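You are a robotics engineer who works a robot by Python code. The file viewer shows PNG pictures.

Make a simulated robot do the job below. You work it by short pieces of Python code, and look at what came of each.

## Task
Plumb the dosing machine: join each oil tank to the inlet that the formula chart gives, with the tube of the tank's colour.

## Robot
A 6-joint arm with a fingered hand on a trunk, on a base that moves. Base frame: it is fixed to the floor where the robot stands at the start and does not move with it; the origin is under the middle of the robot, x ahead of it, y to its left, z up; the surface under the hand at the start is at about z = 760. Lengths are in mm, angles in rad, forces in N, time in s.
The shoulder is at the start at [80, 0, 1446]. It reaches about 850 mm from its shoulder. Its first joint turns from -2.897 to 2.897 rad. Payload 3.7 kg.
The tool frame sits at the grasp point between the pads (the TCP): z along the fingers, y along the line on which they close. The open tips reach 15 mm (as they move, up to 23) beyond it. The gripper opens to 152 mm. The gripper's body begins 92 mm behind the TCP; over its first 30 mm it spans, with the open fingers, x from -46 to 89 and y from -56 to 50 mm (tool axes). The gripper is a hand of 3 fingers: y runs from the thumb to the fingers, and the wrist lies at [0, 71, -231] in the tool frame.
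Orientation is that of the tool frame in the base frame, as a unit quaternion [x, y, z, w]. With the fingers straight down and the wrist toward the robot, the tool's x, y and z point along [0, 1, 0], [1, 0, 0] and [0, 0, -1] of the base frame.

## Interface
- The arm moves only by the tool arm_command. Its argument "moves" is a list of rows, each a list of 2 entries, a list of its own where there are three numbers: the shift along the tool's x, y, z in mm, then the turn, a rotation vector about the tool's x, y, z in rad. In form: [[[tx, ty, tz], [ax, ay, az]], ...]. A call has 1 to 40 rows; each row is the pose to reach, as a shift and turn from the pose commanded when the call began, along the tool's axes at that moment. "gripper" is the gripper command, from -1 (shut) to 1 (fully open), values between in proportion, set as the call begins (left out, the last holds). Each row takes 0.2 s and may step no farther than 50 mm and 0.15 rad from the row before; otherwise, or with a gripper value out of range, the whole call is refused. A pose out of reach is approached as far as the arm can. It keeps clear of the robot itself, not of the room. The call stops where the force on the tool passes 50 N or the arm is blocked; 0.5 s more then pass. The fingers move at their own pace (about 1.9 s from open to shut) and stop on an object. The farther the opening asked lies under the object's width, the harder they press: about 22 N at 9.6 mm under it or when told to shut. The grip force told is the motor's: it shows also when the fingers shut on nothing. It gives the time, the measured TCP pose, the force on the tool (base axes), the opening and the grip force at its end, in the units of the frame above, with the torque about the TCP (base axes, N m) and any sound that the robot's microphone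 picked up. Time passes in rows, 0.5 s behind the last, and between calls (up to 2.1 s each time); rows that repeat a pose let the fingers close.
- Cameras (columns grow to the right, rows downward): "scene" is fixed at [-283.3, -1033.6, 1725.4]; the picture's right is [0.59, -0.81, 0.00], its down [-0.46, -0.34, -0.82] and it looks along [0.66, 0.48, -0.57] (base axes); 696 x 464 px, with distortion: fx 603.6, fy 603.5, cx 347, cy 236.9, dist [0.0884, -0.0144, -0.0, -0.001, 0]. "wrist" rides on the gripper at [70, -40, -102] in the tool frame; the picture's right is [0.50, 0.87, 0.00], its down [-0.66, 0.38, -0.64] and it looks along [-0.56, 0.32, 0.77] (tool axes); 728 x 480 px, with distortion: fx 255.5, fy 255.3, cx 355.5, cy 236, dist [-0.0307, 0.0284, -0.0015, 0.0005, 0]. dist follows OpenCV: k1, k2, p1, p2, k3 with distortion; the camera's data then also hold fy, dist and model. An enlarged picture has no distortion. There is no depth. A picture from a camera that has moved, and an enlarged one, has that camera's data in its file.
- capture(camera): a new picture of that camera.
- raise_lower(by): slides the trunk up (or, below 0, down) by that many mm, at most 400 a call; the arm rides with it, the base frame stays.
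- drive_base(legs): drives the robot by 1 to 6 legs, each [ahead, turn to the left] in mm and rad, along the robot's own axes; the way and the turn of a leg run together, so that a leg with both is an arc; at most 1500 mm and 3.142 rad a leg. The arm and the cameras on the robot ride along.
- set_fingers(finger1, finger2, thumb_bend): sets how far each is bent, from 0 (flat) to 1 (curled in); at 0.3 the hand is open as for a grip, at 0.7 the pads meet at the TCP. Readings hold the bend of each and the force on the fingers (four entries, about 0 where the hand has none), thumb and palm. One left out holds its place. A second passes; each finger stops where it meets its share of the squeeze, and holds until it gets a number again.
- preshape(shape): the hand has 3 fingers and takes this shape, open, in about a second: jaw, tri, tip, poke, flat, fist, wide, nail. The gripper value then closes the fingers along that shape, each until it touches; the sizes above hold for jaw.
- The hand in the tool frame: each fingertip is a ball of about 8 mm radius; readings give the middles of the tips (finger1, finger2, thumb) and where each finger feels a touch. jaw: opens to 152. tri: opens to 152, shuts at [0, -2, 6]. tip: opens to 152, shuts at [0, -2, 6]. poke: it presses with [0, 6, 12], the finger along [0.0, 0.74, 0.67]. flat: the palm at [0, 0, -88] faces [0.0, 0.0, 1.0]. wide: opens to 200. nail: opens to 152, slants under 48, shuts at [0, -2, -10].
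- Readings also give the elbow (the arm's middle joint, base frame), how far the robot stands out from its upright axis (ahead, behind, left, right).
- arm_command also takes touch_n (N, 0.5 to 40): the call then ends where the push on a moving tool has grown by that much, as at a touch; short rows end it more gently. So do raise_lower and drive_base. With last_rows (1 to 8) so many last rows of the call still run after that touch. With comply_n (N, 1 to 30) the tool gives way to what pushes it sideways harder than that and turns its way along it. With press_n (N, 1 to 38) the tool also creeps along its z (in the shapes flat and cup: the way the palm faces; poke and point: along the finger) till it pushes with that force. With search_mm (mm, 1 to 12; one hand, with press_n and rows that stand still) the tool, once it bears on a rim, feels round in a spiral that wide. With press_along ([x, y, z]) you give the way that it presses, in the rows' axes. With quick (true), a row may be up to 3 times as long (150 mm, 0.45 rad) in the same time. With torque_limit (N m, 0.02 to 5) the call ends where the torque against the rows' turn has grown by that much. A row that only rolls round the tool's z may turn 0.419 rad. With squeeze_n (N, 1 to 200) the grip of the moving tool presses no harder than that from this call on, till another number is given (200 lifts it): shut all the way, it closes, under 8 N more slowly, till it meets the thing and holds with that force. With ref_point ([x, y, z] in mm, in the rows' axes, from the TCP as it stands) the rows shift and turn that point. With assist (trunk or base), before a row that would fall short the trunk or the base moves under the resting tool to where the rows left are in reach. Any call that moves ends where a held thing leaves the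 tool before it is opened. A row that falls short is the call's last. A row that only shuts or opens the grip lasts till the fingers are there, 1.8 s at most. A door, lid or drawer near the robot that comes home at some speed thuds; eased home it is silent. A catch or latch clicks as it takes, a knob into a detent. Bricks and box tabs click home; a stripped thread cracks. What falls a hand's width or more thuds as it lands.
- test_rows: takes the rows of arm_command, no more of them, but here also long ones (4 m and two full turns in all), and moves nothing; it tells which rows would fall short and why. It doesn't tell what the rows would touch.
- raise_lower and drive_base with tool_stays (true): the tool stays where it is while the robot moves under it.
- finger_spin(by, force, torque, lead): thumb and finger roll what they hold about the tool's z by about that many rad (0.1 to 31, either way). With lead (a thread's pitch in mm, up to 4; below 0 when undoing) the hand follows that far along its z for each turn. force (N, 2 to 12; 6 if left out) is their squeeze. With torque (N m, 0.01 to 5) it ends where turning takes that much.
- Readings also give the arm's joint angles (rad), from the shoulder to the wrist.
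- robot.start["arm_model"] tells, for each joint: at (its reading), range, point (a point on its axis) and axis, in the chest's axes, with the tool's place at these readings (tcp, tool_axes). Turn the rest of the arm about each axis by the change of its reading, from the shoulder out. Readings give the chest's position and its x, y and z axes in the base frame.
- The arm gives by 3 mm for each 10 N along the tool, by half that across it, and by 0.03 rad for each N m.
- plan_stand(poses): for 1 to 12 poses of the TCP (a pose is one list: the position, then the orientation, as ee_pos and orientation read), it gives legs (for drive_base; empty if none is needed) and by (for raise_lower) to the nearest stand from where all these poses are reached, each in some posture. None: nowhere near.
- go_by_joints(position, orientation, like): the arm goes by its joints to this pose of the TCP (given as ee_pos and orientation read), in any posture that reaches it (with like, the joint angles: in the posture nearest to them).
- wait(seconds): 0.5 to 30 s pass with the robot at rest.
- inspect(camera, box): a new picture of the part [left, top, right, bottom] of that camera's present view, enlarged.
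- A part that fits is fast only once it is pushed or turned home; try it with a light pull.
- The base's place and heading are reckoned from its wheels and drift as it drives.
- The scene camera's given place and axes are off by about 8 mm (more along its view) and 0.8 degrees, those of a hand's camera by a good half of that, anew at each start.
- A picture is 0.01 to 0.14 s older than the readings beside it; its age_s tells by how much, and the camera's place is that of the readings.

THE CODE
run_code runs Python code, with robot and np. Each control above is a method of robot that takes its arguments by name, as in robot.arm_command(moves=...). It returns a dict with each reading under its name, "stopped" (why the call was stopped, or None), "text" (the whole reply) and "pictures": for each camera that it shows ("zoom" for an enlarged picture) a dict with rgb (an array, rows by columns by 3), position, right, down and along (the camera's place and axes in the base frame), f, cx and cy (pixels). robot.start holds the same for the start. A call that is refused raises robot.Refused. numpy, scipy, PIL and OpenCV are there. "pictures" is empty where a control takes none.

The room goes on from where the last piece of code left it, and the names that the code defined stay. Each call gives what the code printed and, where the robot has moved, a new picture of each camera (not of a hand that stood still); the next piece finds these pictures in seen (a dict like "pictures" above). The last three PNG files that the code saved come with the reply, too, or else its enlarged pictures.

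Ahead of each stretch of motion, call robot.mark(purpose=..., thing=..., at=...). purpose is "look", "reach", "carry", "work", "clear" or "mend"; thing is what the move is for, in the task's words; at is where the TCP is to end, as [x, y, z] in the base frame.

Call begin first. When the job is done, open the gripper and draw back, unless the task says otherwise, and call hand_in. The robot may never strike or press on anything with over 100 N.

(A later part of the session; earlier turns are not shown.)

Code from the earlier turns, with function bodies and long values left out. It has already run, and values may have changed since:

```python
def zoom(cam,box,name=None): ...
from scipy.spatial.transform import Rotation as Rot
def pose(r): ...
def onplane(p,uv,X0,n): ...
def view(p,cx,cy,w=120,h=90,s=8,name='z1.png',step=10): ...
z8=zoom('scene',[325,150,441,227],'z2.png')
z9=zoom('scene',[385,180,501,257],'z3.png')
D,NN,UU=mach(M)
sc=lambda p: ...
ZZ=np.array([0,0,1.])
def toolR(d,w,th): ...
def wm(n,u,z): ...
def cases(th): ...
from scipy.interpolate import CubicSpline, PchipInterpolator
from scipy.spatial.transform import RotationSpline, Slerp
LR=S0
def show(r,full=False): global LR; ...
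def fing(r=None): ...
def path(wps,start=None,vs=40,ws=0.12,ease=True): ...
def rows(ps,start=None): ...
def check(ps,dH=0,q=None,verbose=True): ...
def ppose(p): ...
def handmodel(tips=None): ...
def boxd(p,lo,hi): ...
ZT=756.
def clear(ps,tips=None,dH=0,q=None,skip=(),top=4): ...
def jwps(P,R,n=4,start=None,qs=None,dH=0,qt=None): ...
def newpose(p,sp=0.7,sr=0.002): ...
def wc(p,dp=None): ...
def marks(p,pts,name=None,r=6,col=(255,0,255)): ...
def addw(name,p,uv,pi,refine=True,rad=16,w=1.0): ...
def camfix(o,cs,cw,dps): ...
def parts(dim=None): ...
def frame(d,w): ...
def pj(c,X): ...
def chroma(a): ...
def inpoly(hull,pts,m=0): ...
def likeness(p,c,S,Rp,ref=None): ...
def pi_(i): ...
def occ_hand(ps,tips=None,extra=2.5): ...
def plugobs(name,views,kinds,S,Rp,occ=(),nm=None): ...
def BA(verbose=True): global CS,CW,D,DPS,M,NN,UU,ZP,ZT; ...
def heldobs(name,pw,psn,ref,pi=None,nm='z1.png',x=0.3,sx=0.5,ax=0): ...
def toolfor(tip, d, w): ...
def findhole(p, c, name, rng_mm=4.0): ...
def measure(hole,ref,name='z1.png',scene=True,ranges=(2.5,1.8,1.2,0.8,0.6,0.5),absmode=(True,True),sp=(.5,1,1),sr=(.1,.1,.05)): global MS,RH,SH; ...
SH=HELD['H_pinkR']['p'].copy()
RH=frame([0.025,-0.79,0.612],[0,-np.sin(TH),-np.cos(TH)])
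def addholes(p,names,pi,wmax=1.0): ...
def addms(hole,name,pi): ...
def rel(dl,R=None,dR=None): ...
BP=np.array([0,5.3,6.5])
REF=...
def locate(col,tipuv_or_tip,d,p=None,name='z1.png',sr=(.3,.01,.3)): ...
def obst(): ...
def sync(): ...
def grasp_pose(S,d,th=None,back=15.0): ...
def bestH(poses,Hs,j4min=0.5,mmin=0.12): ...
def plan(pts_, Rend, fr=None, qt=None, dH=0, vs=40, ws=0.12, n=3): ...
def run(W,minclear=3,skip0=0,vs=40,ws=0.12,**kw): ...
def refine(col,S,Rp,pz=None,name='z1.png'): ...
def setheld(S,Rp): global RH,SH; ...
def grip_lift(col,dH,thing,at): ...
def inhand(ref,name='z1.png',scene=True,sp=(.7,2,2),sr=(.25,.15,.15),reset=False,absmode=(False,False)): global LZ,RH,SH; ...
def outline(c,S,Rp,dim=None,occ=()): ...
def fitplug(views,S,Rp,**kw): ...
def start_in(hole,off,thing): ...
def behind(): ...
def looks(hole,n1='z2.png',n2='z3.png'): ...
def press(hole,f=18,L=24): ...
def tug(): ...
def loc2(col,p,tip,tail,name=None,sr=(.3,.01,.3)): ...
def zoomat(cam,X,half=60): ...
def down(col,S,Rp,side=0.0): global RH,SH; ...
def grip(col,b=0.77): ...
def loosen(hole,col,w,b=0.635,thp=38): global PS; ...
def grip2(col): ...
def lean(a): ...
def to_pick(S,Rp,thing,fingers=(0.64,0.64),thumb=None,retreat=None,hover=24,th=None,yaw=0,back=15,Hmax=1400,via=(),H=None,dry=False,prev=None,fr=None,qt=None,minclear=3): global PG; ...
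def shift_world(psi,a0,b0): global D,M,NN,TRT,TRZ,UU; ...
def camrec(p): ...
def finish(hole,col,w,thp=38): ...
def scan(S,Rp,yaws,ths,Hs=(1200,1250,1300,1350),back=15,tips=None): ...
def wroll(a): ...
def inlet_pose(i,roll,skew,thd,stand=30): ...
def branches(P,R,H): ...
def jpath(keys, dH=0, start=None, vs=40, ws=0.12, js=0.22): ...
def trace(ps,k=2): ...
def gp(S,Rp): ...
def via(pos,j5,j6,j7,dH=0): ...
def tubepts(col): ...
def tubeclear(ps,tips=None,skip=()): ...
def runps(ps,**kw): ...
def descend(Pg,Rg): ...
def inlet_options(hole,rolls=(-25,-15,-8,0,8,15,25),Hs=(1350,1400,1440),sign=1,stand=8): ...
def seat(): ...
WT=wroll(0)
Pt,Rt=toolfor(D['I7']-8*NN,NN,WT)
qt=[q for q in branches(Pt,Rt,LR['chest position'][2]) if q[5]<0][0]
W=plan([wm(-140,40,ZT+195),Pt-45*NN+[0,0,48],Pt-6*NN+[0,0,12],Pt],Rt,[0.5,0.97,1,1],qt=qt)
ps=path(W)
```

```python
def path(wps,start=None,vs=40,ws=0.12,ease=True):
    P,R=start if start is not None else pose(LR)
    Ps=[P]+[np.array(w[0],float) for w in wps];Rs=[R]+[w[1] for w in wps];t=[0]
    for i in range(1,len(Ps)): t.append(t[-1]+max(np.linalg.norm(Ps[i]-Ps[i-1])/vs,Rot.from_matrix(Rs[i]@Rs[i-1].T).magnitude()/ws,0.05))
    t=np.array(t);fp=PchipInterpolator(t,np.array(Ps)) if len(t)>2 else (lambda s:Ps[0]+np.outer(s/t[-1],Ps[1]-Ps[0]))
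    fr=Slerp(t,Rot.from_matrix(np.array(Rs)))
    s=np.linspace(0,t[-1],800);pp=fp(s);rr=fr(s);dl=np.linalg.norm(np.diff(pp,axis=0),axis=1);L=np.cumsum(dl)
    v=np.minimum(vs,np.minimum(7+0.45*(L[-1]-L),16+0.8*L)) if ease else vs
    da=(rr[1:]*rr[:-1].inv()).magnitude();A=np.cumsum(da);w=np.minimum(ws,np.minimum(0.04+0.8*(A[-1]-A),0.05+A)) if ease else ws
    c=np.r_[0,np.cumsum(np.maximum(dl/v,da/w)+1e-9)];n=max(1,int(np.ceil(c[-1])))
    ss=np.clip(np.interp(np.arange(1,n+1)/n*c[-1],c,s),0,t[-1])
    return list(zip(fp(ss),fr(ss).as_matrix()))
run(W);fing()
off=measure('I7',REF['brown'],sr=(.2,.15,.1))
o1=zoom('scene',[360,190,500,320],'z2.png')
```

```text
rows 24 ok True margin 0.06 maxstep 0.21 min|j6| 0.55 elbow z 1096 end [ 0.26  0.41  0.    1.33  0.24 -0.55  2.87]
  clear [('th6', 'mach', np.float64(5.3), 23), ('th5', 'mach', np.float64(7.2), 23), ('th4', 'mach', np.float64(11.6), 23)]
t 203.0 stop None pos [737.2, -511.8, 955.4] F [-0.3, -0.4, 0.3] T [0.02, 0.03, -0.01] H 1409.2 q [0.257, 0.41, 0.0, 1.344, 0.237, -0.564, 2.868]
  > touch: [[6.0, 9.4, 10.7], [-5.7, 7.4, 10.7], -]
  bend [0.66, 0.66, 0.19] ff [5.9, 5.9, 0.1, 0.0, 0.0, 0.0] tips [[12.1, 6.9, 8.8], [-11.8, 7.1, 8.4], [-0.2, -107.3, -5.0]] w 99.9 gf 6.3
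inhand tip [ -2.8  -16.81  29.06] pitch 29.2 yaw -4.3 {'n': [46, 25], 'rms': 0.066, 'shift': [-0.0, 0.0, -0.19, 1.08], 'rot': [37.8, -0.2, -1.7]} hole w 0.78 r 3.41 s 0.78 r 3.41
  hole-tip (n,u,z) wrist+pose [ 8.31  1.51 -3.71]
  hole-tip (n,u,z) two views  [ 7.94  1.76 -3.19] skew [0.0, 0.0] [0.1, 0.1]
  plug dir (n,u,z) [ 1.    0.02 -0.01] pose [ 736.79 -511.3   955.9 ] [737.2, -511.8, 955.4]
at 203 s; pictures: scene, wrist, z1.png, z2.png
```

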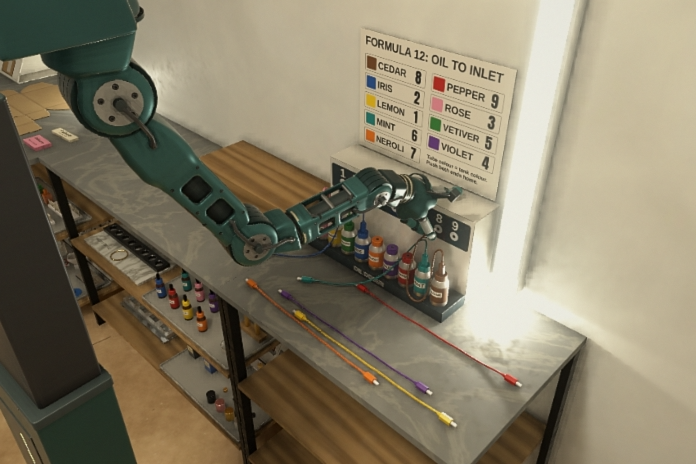

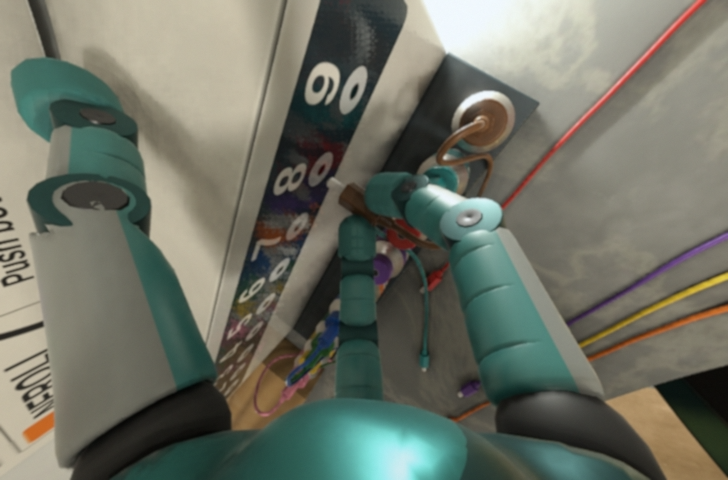

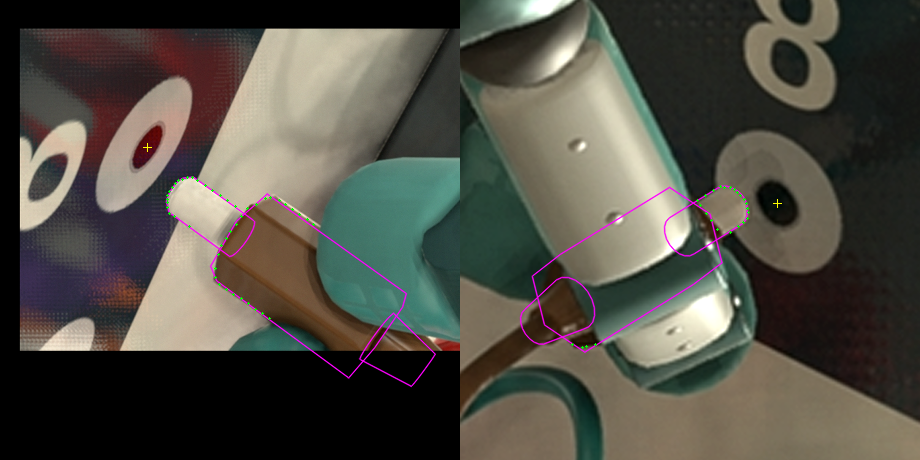

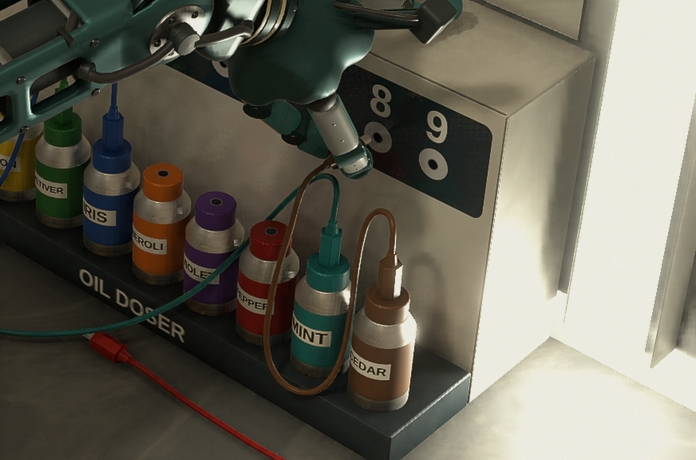

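```python
pi7=newpose(MS['pw'],sp=1.2);addms('I7','H_4',pi7)
g2=zoom('wrist',[230,60,400,260]);addholes(g2,['I6','I8'],pi7)
f1,f2=start_in('I7',off,'brown tube into inlet 8')
```

```text
t 205.5 stop stopped in row 9: the force on the tool changed by as much as was asked; the commanded pose now lies on the row's line, as far along as the tool got pos [750.7, -515.3, 951.3] F [2.4, 0.1, 0.7] T [0.0, -0.03, -0.02] H 1409.2 q [0.253, 0.454, 0.0, 1.253, 0.25, -0.517, 2.852]
  > touch: [[4.5, 8.3, 13.7], [-5.4, 8.1, 13.2], -]
  bend [0.68, 0.68, 0.19] ff [7.9, 8.1, 0.1, 0.0, 0.0, 0.1] tips [[10.5, 5.1, 6.3], [-10.0, 5.5, 7.2], [-0.2, -107.3, -5.0]] w 98.2 gf 7.8
moved 5.747722715504285 deep by the arm
at 206 s; pictures: scene, wrist, z1.png, z2.png
```

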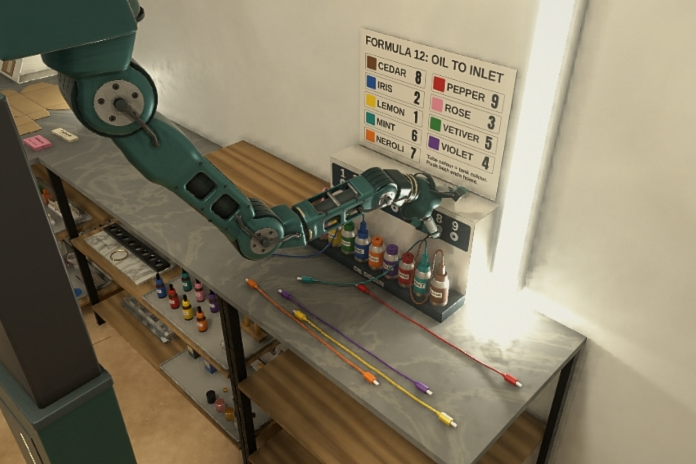

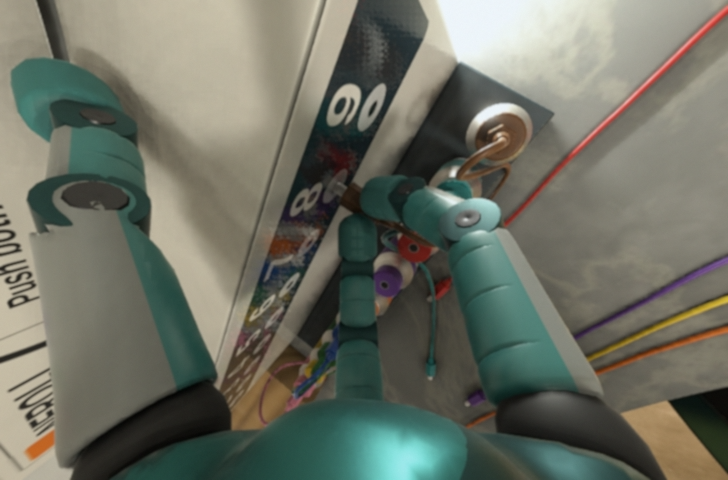

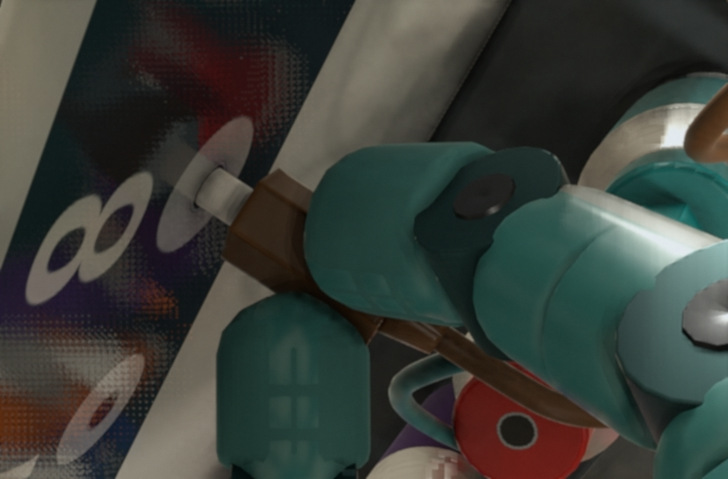

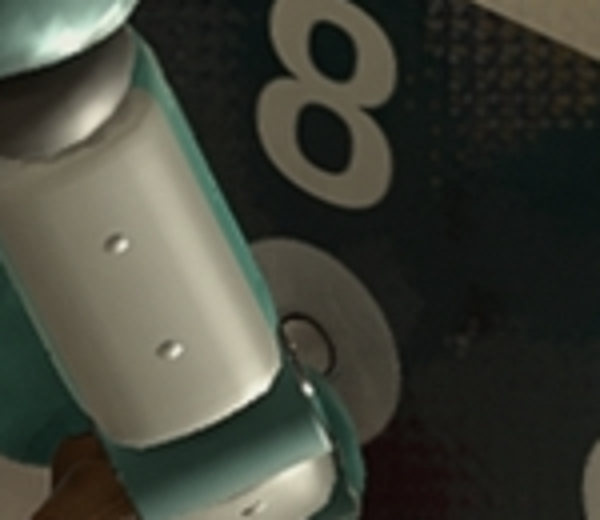

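```python
import inspect as _ins
looks('I7')
```

```text
at 206 s; pictures: z2.png, z3.png
```

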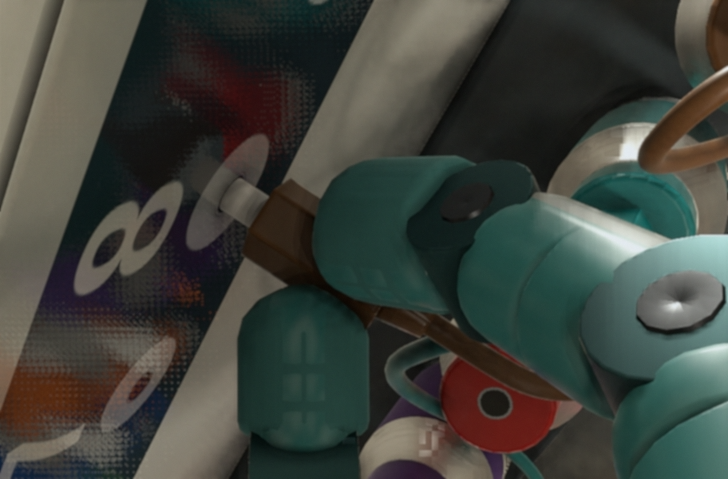

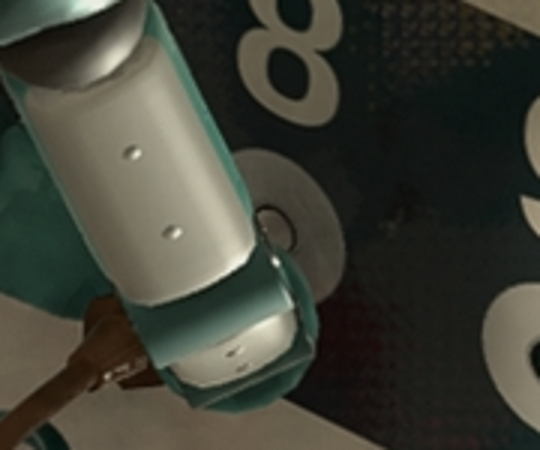

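```python
Pc,Rc=sync()
S0=D['I7']-6*NN
print('tips',LR['fingertips'])
print('Rc axes in machine', np.array([[Rc[:,i]@NN,Rc[:,i]@UU,Rc[2,i]] for i in range(3)]).round(2))
for thp in (30,33,36,40,44):
  for roll in (0,-5):
    Rn=toolR(NN,wroll(roll),np.radians(thp));Pn=S0-32.5*NN-Rn@BP
    print(thp,roll,end=' ');ok,q=check([(Pn,Rn),(Pn+14*NN,Rn)]);clear([(Pn,Rn),(Pn+14*NN,Rn)],q=q,top=3,tips=[[9,5,6],[-9,5,6],LR['fingertips'][2]])
```

```text
tips [[10.5, 5.1, 6.3], [-10.0, 5.5, 7.2], [-0.2, -107.3, -5.0]]
Rc axes in machine [[-0.1   0.99  0.02]
 [-0.87 -0.08 -0.49]
 [ 0.48  0.07 -0.87]]
30 0 rows 2 ok True margin 0.44 maxstep 0.30 min|j6| 0.52 elbow z 1111 end [ 0.3   0.46  0.    1.2   0.56 -0.52  2.54]
  clear [('th6', 'mach', np.float64(-1.7), 0), ('th5', 'mach', np.float64(0.0), 0), ('th4', 'mach', np.float64(4.3), 0)]
30 -5 rows 2 ok True margin 0.42 maxstep 0.27 min|j6| 0.50 elbow z 1109 end [ 0.27  0.45  0.    1.22  0.45 -0.5   2.57]
  clear [('th6', 'mach', np.float64(-2.0), 0), ('th5', 'mach', np.float64(-0.2), 0), ('th4', 'mach', np.float64(4.0), 0)]
33 0 rows 2 ok True margin 0.53 maxstep 0.39 min|j6| 0.47 elbow z 1106 end [ 0.31  0.43  0.    1.21  0.65 -0.47  2.45]
  clear [('th6', 'mach', np.float64(3.0), 0), ('th5', 'mach', np.float64(4.3), 0), ('th4', 'mach', np.float64(8.0), 0)]
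33 -5 rows 2 ok True margin 0.51 maxstep 0.36 min|j6| 0.44 elbow z 1104 end [ 0.28  0.42  0.    1.23  0.55 -0.44  2.48]
  clear [('th6', 'mach', np.float64(2.7), 0), ('th5', 'mach', np.float64(4.0), 0), ('th4', 'mach', np.float64(7.7), 0)]
36 0 rows 2 ok True margin 0.64 maxstep 0.50 min|j6| 0.42 elbow z 1103 end [ 0.31  0.41  0.    1.22  0.77 -0.42  2.34]
  clear [('th6', 'mach', np.float64(7.5), 0), ('th5', 'mach', np.float64(8.3), 0), ('th4', 'mach', np.float64(11.6), 0)]
36 -5 rows 2 ok True margin 0.62 maxstep 0.47 min|j6| 0.39 elbow z 1101 end [ 0.28  0.39  0.    1.24  0.67 -0.39  2.35]
  clear [('th6', 'mach', np.float64(7.2), 0), ('th5', 'mach', np.float64(8.0), 0), ('th4', 'mach', np.float64(11.3), 0)]
40 0 rows 2 ok True margin 0.84 maxstep 0.71 min|j6| 0.36 elbow z 1098 end [ 0.32  0.38  0.    1.21  1.   -0.36  2.12]
  clear [('th6', 'mach', np.float64(13.2), 0), ('th5', 'mach', np.float64(13.3), 0), ('th4', 'mach', np.float64(16.0), 0)]
40 -5 rows 2 ok True margin 0.84 maxstep 0.69 min|j6| 0.33 elbow z 1096 end [ 0.29  0.37  0.    1.23  0.92 -0.33  2.12]
  clear [('th6', 'mach', np.float64(12.9), 0), ('th5', 'mach', np.float64(13.0), 0), ('th4', 'mach', np.float64(15.6), 0)]
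44 0 rows 2 ok True margin 1.12 maxstep 0.99 min|j6| 0.32 elbow z 1095 end [ 0.33  0.35  0.    1.2   1.3  -0.32  1.82]
  clear [('f26', 'mach', np.float64(16.7), 1), ('f16', 'mach', np.float64(16.7), 1), ('th5', 'mach', np.float64(18.0), 0)]
44 -5 rows 2 ok True margin 1.16 maxstep 1.01 min|j6| 0.29 elbow z 1093 end [ 0.3   0.34  0.    1.21  1.26 -0.29  1.78]
  clear [('f26', 'mach', np.float64(16.7), 1), ('f16', 'mach', np.float64(16.7), 1), ('th5', 'mach', np.float64(17.6), 0)]
at 206 s; pictures: none, as the robot has not moved
```

```python
robot.mark(purpose='work',thing='brown tube plug into inlet 8',at=(D['I7']-20*NN).tolist())
ok=loosen('I7','brown',WT,thp=35);print(ok);fing();looks('I7')
```

```text
t 206.4 stop None pos [750.0, -515.2, 950.6] F [0.6, 0.4, -0.5] T [0.0, -0.02, 0.03] H 1409.2 q [0.253, 0.454, 0.0, 1.255, 0.248, -0.522, 2.855]
shoulder-hole [-8.11  0.17 -2.59] moved in hand [0.13 0.74 0.09] dir [1.   0.01 0.07] {'n': [51], 'rms': 0.058, 'shift': [-0.0, 0.0], 'rot': [2.4, -2.7, 3.4]}
True
  bend [0.63, 0.63, 0.19] ff [0.0, 0.0, 0.0, 0.0, 0.0, 0.0] tips [[19.1, 10.9, 6.9], [-18.3, 11.6, 7.0], [-0.2, -107.3, -5.0]] w 104.6 gf 0.0
at 206 s; pictures: scene, wrist, z1.png, z2.png, z3.png
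```

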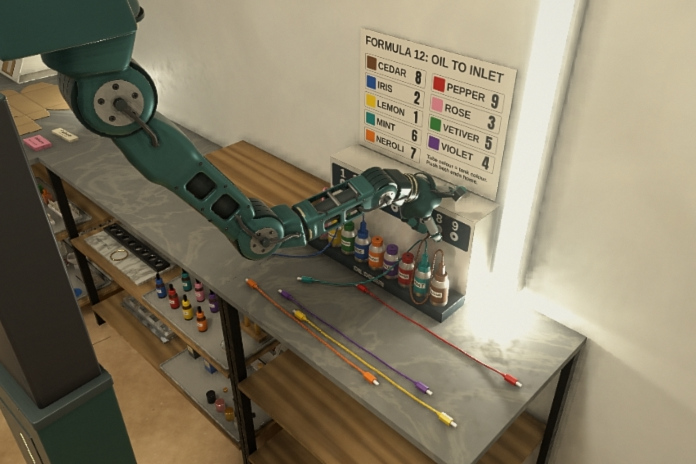

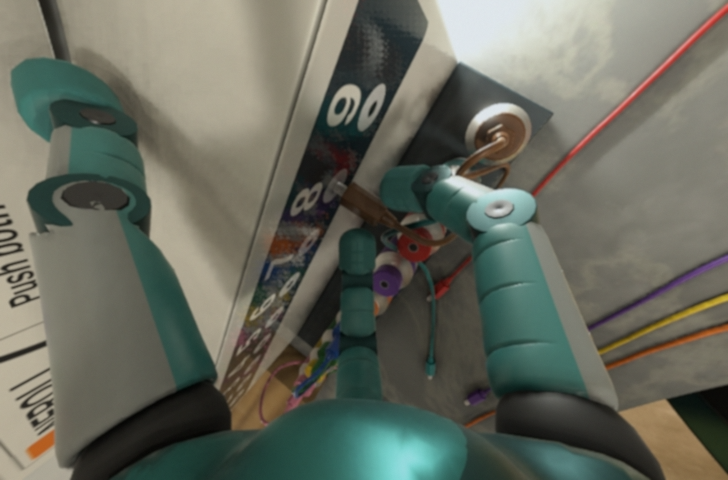

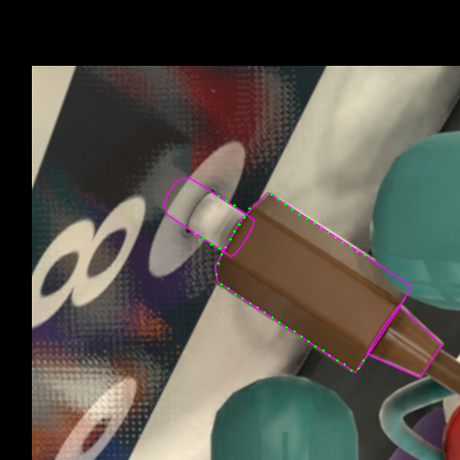

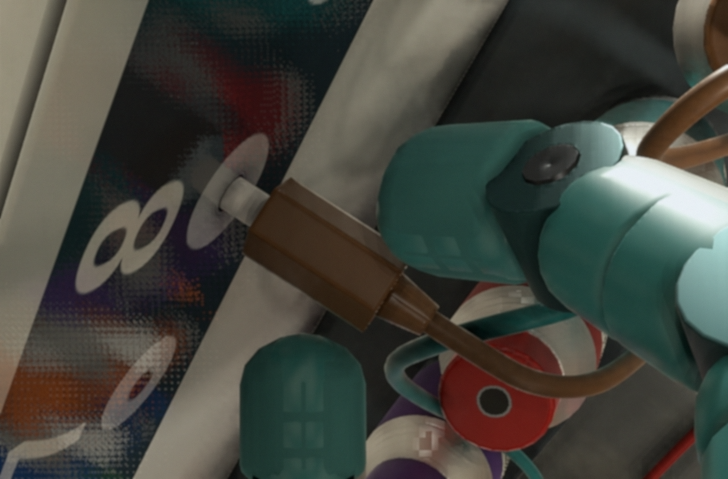

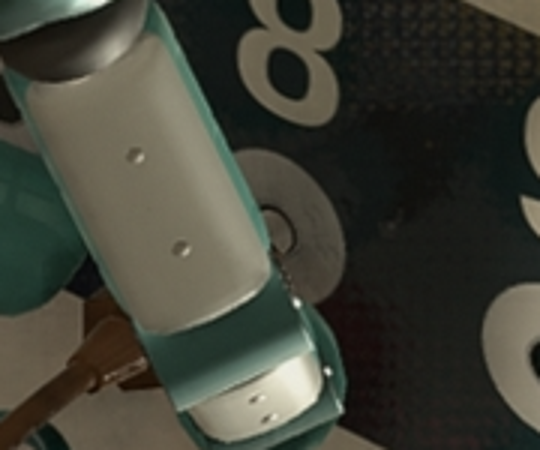

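```python
ps=path([(PS['Pn'],PS['Rn'])],start=(PS['P'],PS['R']),vs=12,ws=0.08,ease=False);check(ps);clear(ps)
behind();looks('I7')
```

```text
rows 2 ok True margin 0.36 maxstep 0.26 min|j6| 0.46 elbow z 1103 end [ 0.32  0.36  0.    1.29  0.72 -0.46  2.39]
  clear [('th6', 'mach', np.float64(2.3), 1), ('th5', 'mach', np.float64(3.2), 1), ('th4', 'mach', np.float64(6.7), 1), ('th3', 'mach', np.float64(12.2), 1)]
t 207.3 stop None pos [735.2, -512.1, 941.1] F [0.0, 0.3, -0.5] T [-0.02, -0.01, 0.0] H 1407.9 q [0.319, 0.365, 0.0, 1.29, 0.707, -0.459, 2.405]
t 208.3 stop None pos [735.5, -512.1, 941.0] F [-0.9, -0.8, -0.5] T [0.0, 0.0, -0.02] H 1407.9 q [0.319, 0.367, 0.0, 1.29, 0.703, -0.461, 2.409]
  bend [0.73, 0.72, 0.18] ff [0.0, 0.0, 0.0, 0.0, 0.0, 0.0] tips [[5.7, 2.8, -0.2], [-5.7, 3.7, 0.9], [-0.2, -107.3, -5.0]] w 95.2 gf 0.1
at 208 s; pictures: scene, wrist, z2.png, z3.png
```

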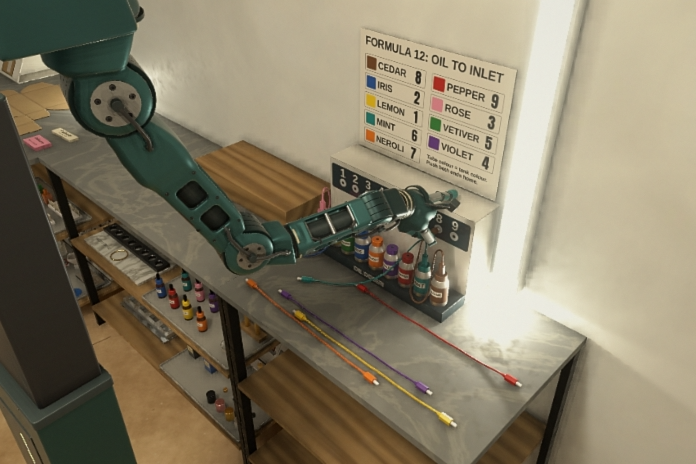

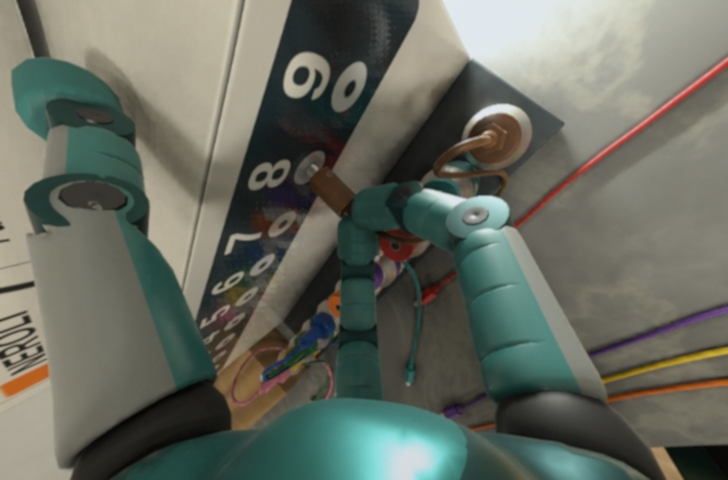

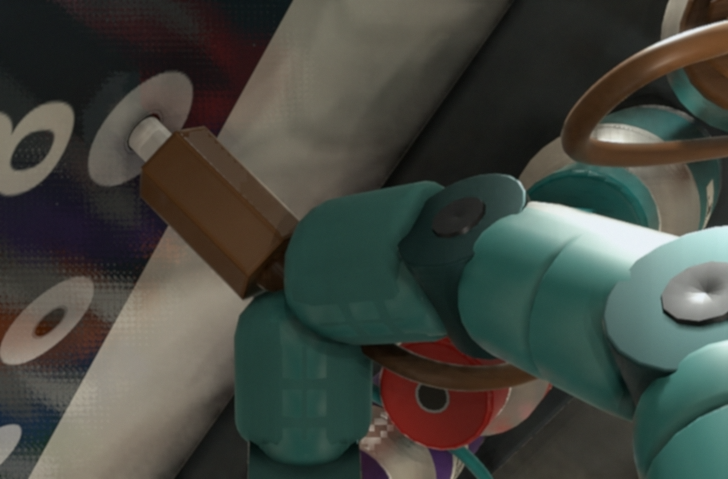

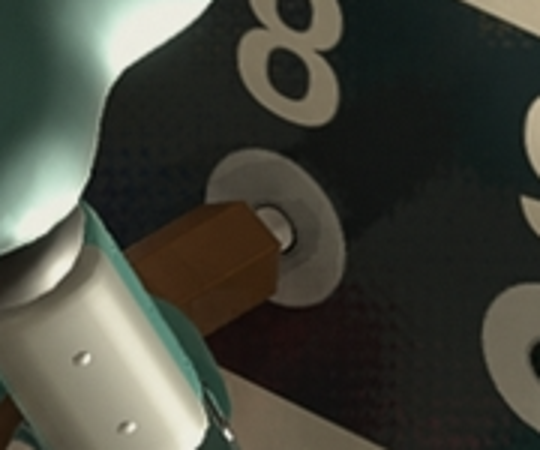

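```python
def behindfit(hole,col,name='z1.png',scene=True):
    ax=-ZZ if hole[0]=='T' else NN
    f3=zoom('wrist',[300,140,450,260]);Pc,Rc=ppose(f3);cw_=wc(f3);views=[(f3,cw_)]
    if scene: e=zoomat('scene',D[hole],58);views.append((e,sc(e)))
    Sg=PS['S']
    S,Rp,inf=fitplug(views,Sg,frame(ax,ZZ if hole[0]=='I' else -NN),sp=(2,2,2),sr=(.3,.1,.1),occ=occ_hand((Pc,Rc),extra=0.5),ref=REF[col],name=name,shift=[.01,2.0][:len(views)],ranges=(3,2,1.5,1,.7,.6),absmode=[True,True][:len(views)])
    m3=lambda v:np.array([v@NN,v@UU,v[2]])
    print('shoulder-hole',m3(S-D[hole]),'dir',m3(Rp[:,0]),pi_(inf))
    for t in LR['fingertips'][:2]: print('tip rel. rear face centre (n,u,z)',m3(Pc+Rc@np.array(t)-(S-24*Rp[:,0])))
    return S,Rp
S,Rp=behindfit('I7','brown')
f=zoomat('scene',D['I7']-25*NN,58);uv=pj(sc(f),D['I7']-25*NN).astype(int);view(f,uv[0],uv[1],240,200,3,'z2.png',step=1000)
print(LR['text'])
```

```text
shoulder-hole [-6.3  -2.25 -1.62] dir [1.   0.06 0.03] {'n': [65, 45], 'rms': 0.073, 'shift': [0.0, -0.0, -1.62, 0.6], 'rot': [-0.1, -1.7, -3.5]}
tip rel. rear face centre (n,u,z) [-12.34   8.41   6.7 ]
tip rel. rear face centre (n,u,z) [-12.41  -2.99   5.27]
clock: 208.3
ee_pos: [735.5, -512.1, 941.0]
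orientation: [-0.622, 0.724, -0.227, 0.194]
wrist_force: [-0.9, -0.8, -0.5]
mean force: [-0.28, -0.01, 0.07]
torque: [0.0, 0.0, -0.02]
width: 95.2
gripper_force: 0.1
shape: fingers
bend: [0.73, 0.72, 0.18]
finger forces: [0.0, 0.0, 0.0, 0.0, 0.0, 0.0]
fingertips: [[5.7, 2.8, -0.2], [-5.7, 3.7, 0.9], [-0.2, -107.3, -5.0]]
joint angles: [0.319, 0.367, 0.0, 1.29, 0.703, -0.461, 2.409]
elbow: [313.7, -369.3, 1102.8]
trunk travel left (down, up): [-769.0, 71.0]
robot x, y, heading: [93.4, -289.6, -0.133]
stands out: [762.0, 268.0, 304.0, 304.0]
chest position: [93.2, -287.8, 1407.9]
chest axes: [[0.9907, -0.136, 0.0], [0.136, 0.9907, 0.0001], [0.0, -0.0002, 1.0]]
at 208 s; pictures: z1.png, z2.png
```

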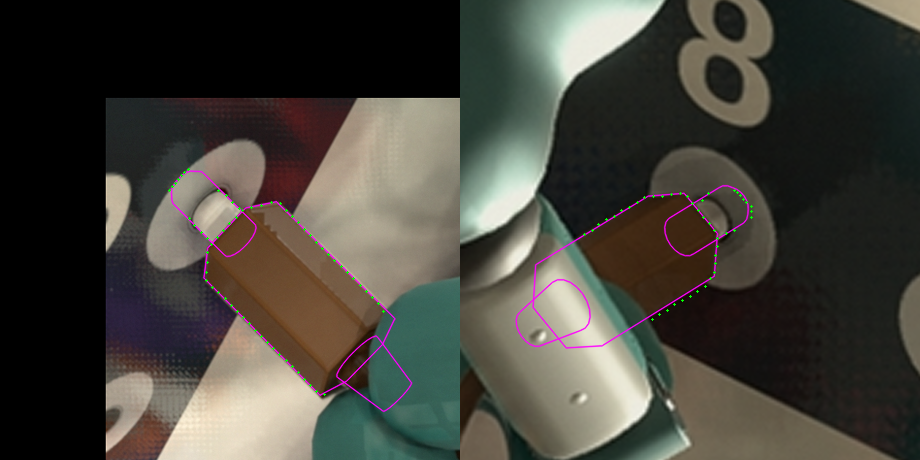

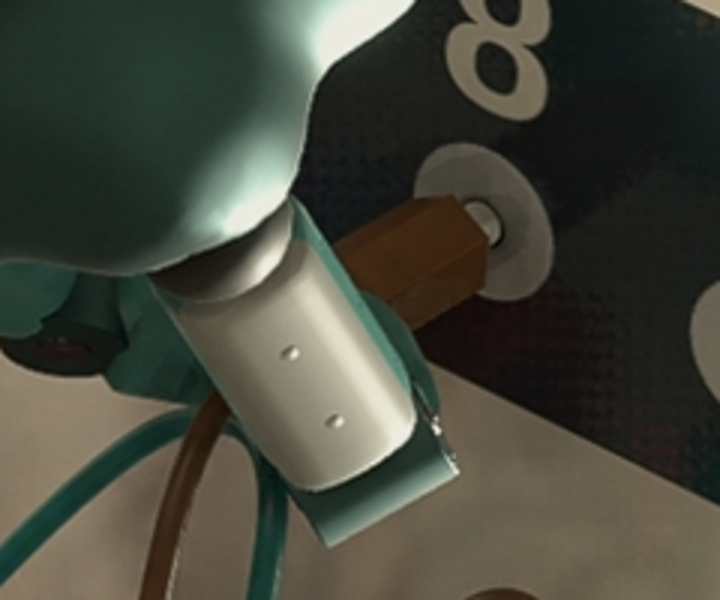

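```python
Pa,Ra=sync()
r=show(robot.arm_command(moves=rel([NN*s-UU*min(1,s/4)-ZZ*min(1,s/4)*0.5 for s in np.linspace(2.4,24,10)],R=Ra),touch_n=18));fing()
Pb,_=sync();print('went',(Pb-Pa)@NN)
S,Rp=behindfit('I7','brown');looks('I7')
```

```text
t 210.6 stop stopped in row 9: the force on the tool changed by as much as was asked; the commanded pose now lies on the row's line, as far along as the tool got pos [743.5, -514.9, 938.5] F [-7.0, -0.5, 1.2] T [-0.01, -0.09, -0.04] H 1408.7 q [0.312, 0.401, 0.0, 1.222, 0.721, -0.438, 2.384]
  > touch: [[3.8, -2.7, 7.2], [-3.5, -0.9, 7.4], [0.2, -102.5, 1.0]]
  > heard: snap
  bend [0.73, 0.72, 0.22] ff [3.7, 1.1, 0.0, 0.1, 1.6, 0.0] tips [[5.4, 2.2, -1.2], [-5.4, 3.6, -0.5], [0.5, -106.7, -5.0]] w 94.8 gf 3.5
went 7.436022281504902
shoulder-hole [-7.98  0.38 -2.35] dir [1.   0.01 0.02] {'n': [37, 21], 'rms': 0.064, 'shift': [-0.0, 0.0, -0.13, 1.99], 'rot': [11.7, -1.2, -0.2]}
tip rel. rear face centre (n,u,z) [-3.26  6.81  3.89]
tip rel. rear face centre (n,u,z) [-3.98 -3.99  2.49]
at 211 s; pictures: scene, wrist, z1.png, z2.png, z3.png
```

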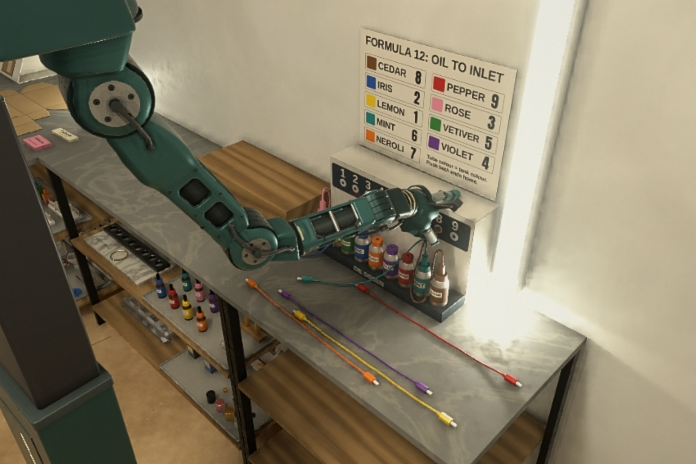

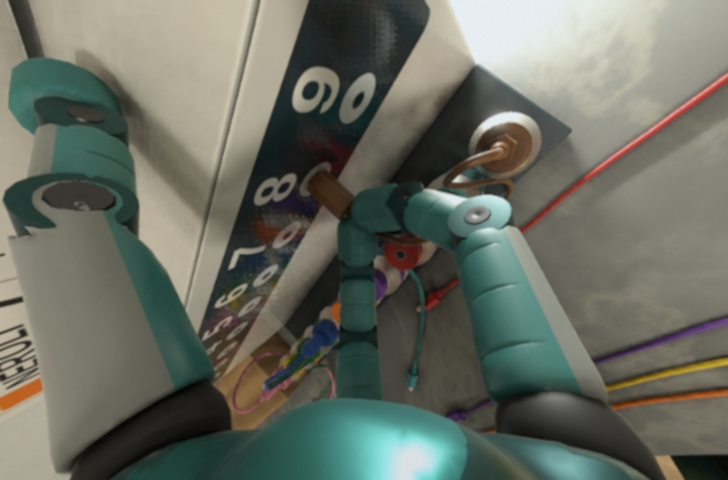

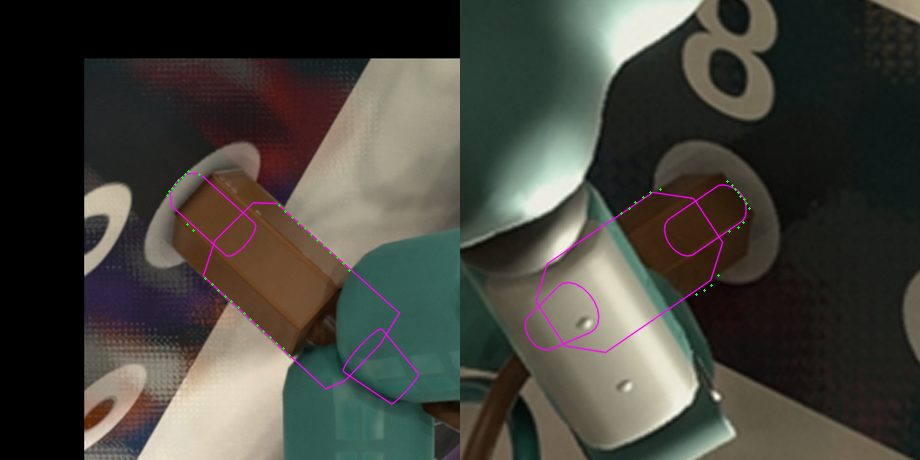

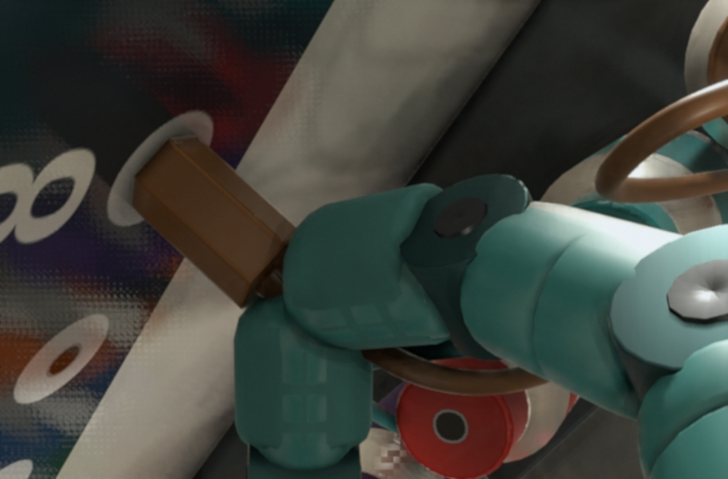

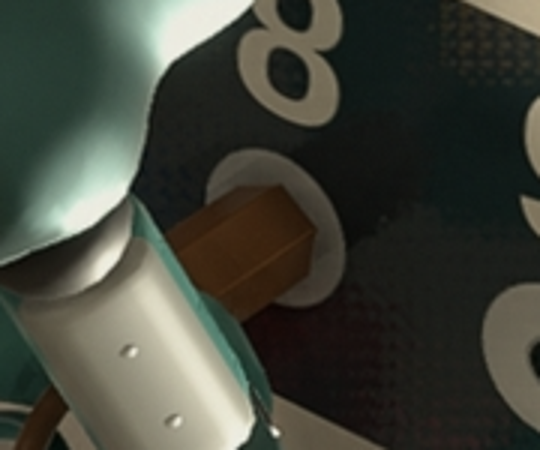

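```python
Sh=D['I7']-1.2*UU-1.5*ZZ
Rn=toolR(NN,wroll(0),np.radians(43));Pn=Sh-18*NN-Rn@np.array([0,6.5,6.6])
robot.mark(purpose='work',thing='brown tube plug in inlet 8 (light pull)',at=Pn.tolist())
Pa,Ra=sync()
Rm=Slerp([0,1],Rot.from_matrix([Ra,Rn]))(0.5).as_matrix()
ps=path([(Pa-2*NN+2*ZZ,Rm),(Pn,Rn)],vs=10,ws=0.07,ease=False);ok,q=check(ps);clear(ps,tips=[[18,10,7],[-18,10,7],LR['fingertips'][2]])
assert ok
show(robot.set_fingers(finger1=0.64,finger2=0.64,thumb_bend=0.16))
show(robot.arm_command(moves=rows(ps,start=(Pa,Ra))));fing()
show(robot.set_fingers(finger1=0.8,finger2=0.8));fing()
looks('I7')
```

```text
rows 3 ok True margin 0.80 maxstep 0.20 min|j6| 0.31 elbow z 1103 end [ 0.32  0.39  0.    1.15  1.26 -0.31  1.85]
  clear [('th6', 'mach', np.float64(5.2), 0), ('th5', 'mach', np.float64(5.6), 0), ('th4', 'mach', np.float64(8.6), 0), ('f26', 'mach', np.float64(12.5), 2)]
t 211.9 stop None pos [746.5, -514.9, 936.2] F [-0.4, 0.1, 0.0] T [-0.01, 0.02, 0.0] H 1409.0 q [0.309, 0.407, 0.0, 1.211, 0.726, -0.431, 2.379]
t 213.0 stop None pos [761.5, -513.5, 943.5] F [-0.6, 0.2, 0.2] T [-0.02, -0.01, 0.02] H 1409.0 q [0.311, 0.396, 0.0, 1.138, 1.276, -0.311, 1.841]
  bend [0.64, 0.64, 0.27] ff [0.0, 0.1, 0.0, 0.0, 0.0, 0.1] tips [[17.4, 9.5, 5.7], [-17.2, 10.2, 6.7], [0.1, -105.7, -5.2]] w 102.9 gf 0.0
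t 214.0 stop None pos [761.2, -514.4, 941.6] F [-0.6, -2.4, 1.5] T [-0.03, 0.02, -0.01] H 1408.7 q [0.311, 0.396, 0.0, 1.136, 1.281, -0.311, 1.836]
  > touch: [[7.4, 5.1, 3.0], [-6.1, 5.1, 3.1], -]
  bend [0.67, 0.68, 0.21] ff [9.2, 8.2, 0.0, 0.0, 0.0, 0.1] tips [[12.8, 7.9, 4.7], [-11.1, 5.8, 4.8], [-0.1, -107.3, -5.4]] w 100.7 gf 9.0
at 214 s; pictures: scene, wrist, z2.png, z3.png
```

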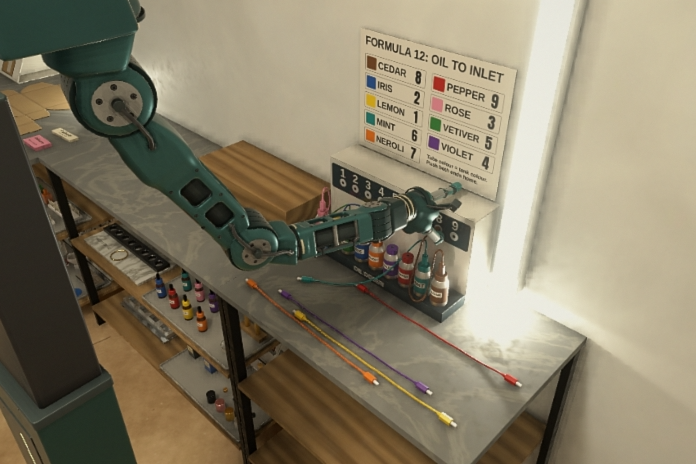

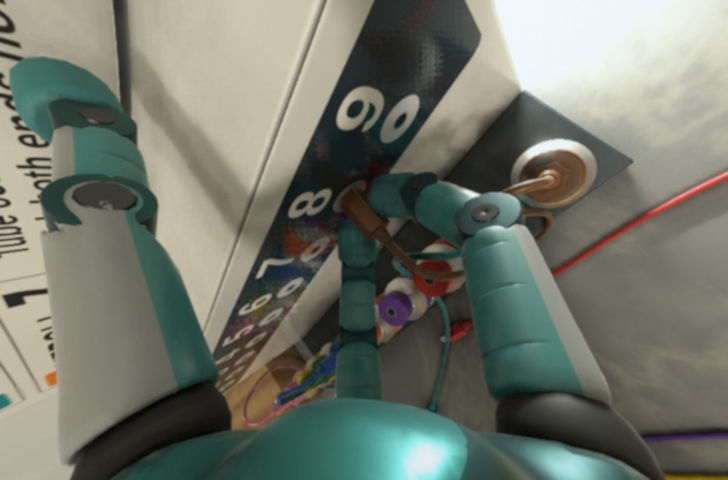

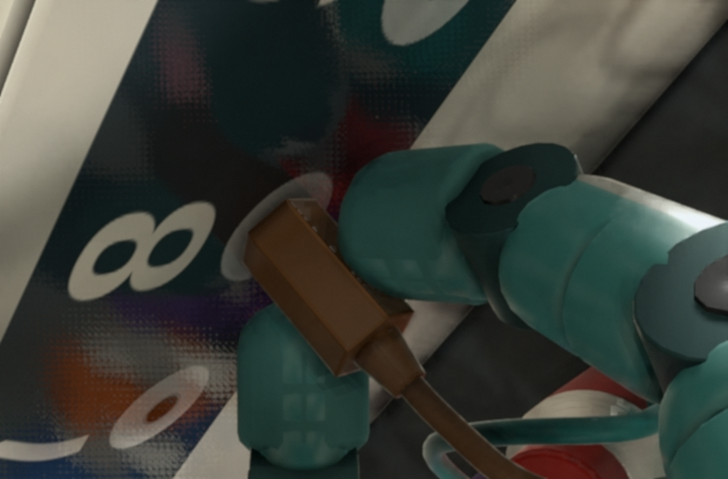

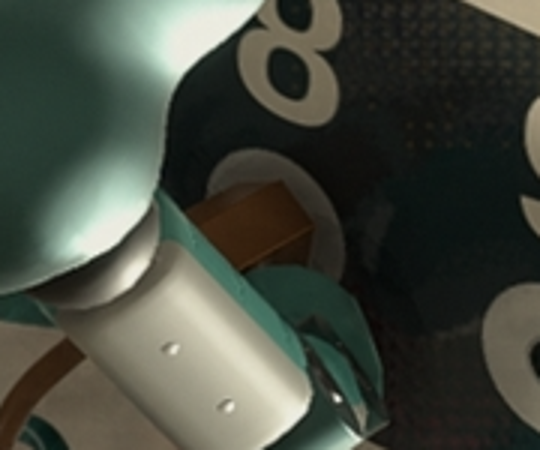

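```python
Pa,Ra=sync()
show(robot.arm_command(moves=rel([-NN*s for s in (1.5,3,4)],R=Ra),touch_n=4));fing()
looks('I7')
PZ=zoom('scene',[240,260,420,380],'z1.png')
```

```text
t 215.3 stop stopped in row 3: the force on the tool changed by as much as was asked; the commanded pose now lies on the row's line, as far along as the tool got pos [760.5, -514.4, 941.7] F [0.6, -2.9, -0.2] T [-0.02, 0.0, -0.03] H 1408.7 q [0.311, 0.393, 0.0, 1.145, 1.272, -0.311, 1.847]
  > touch: [[9.8, 4.9, 2.5], [-5.6, 4.0, 2.4], -]
  bend [0.67, 0.69, 0.3] ff [9.4, 8.0, 0.1, 0.0, 0.0, 0.1] tips [[12.8, 7.9, 4.7], [-11.1, 5.8, 4.8], [0.5, -105.6, -5.5]] w 100.1 gf 8.2
at 215 s; pictures: scene, wrist, z2.png, z3.png, z1.png
```

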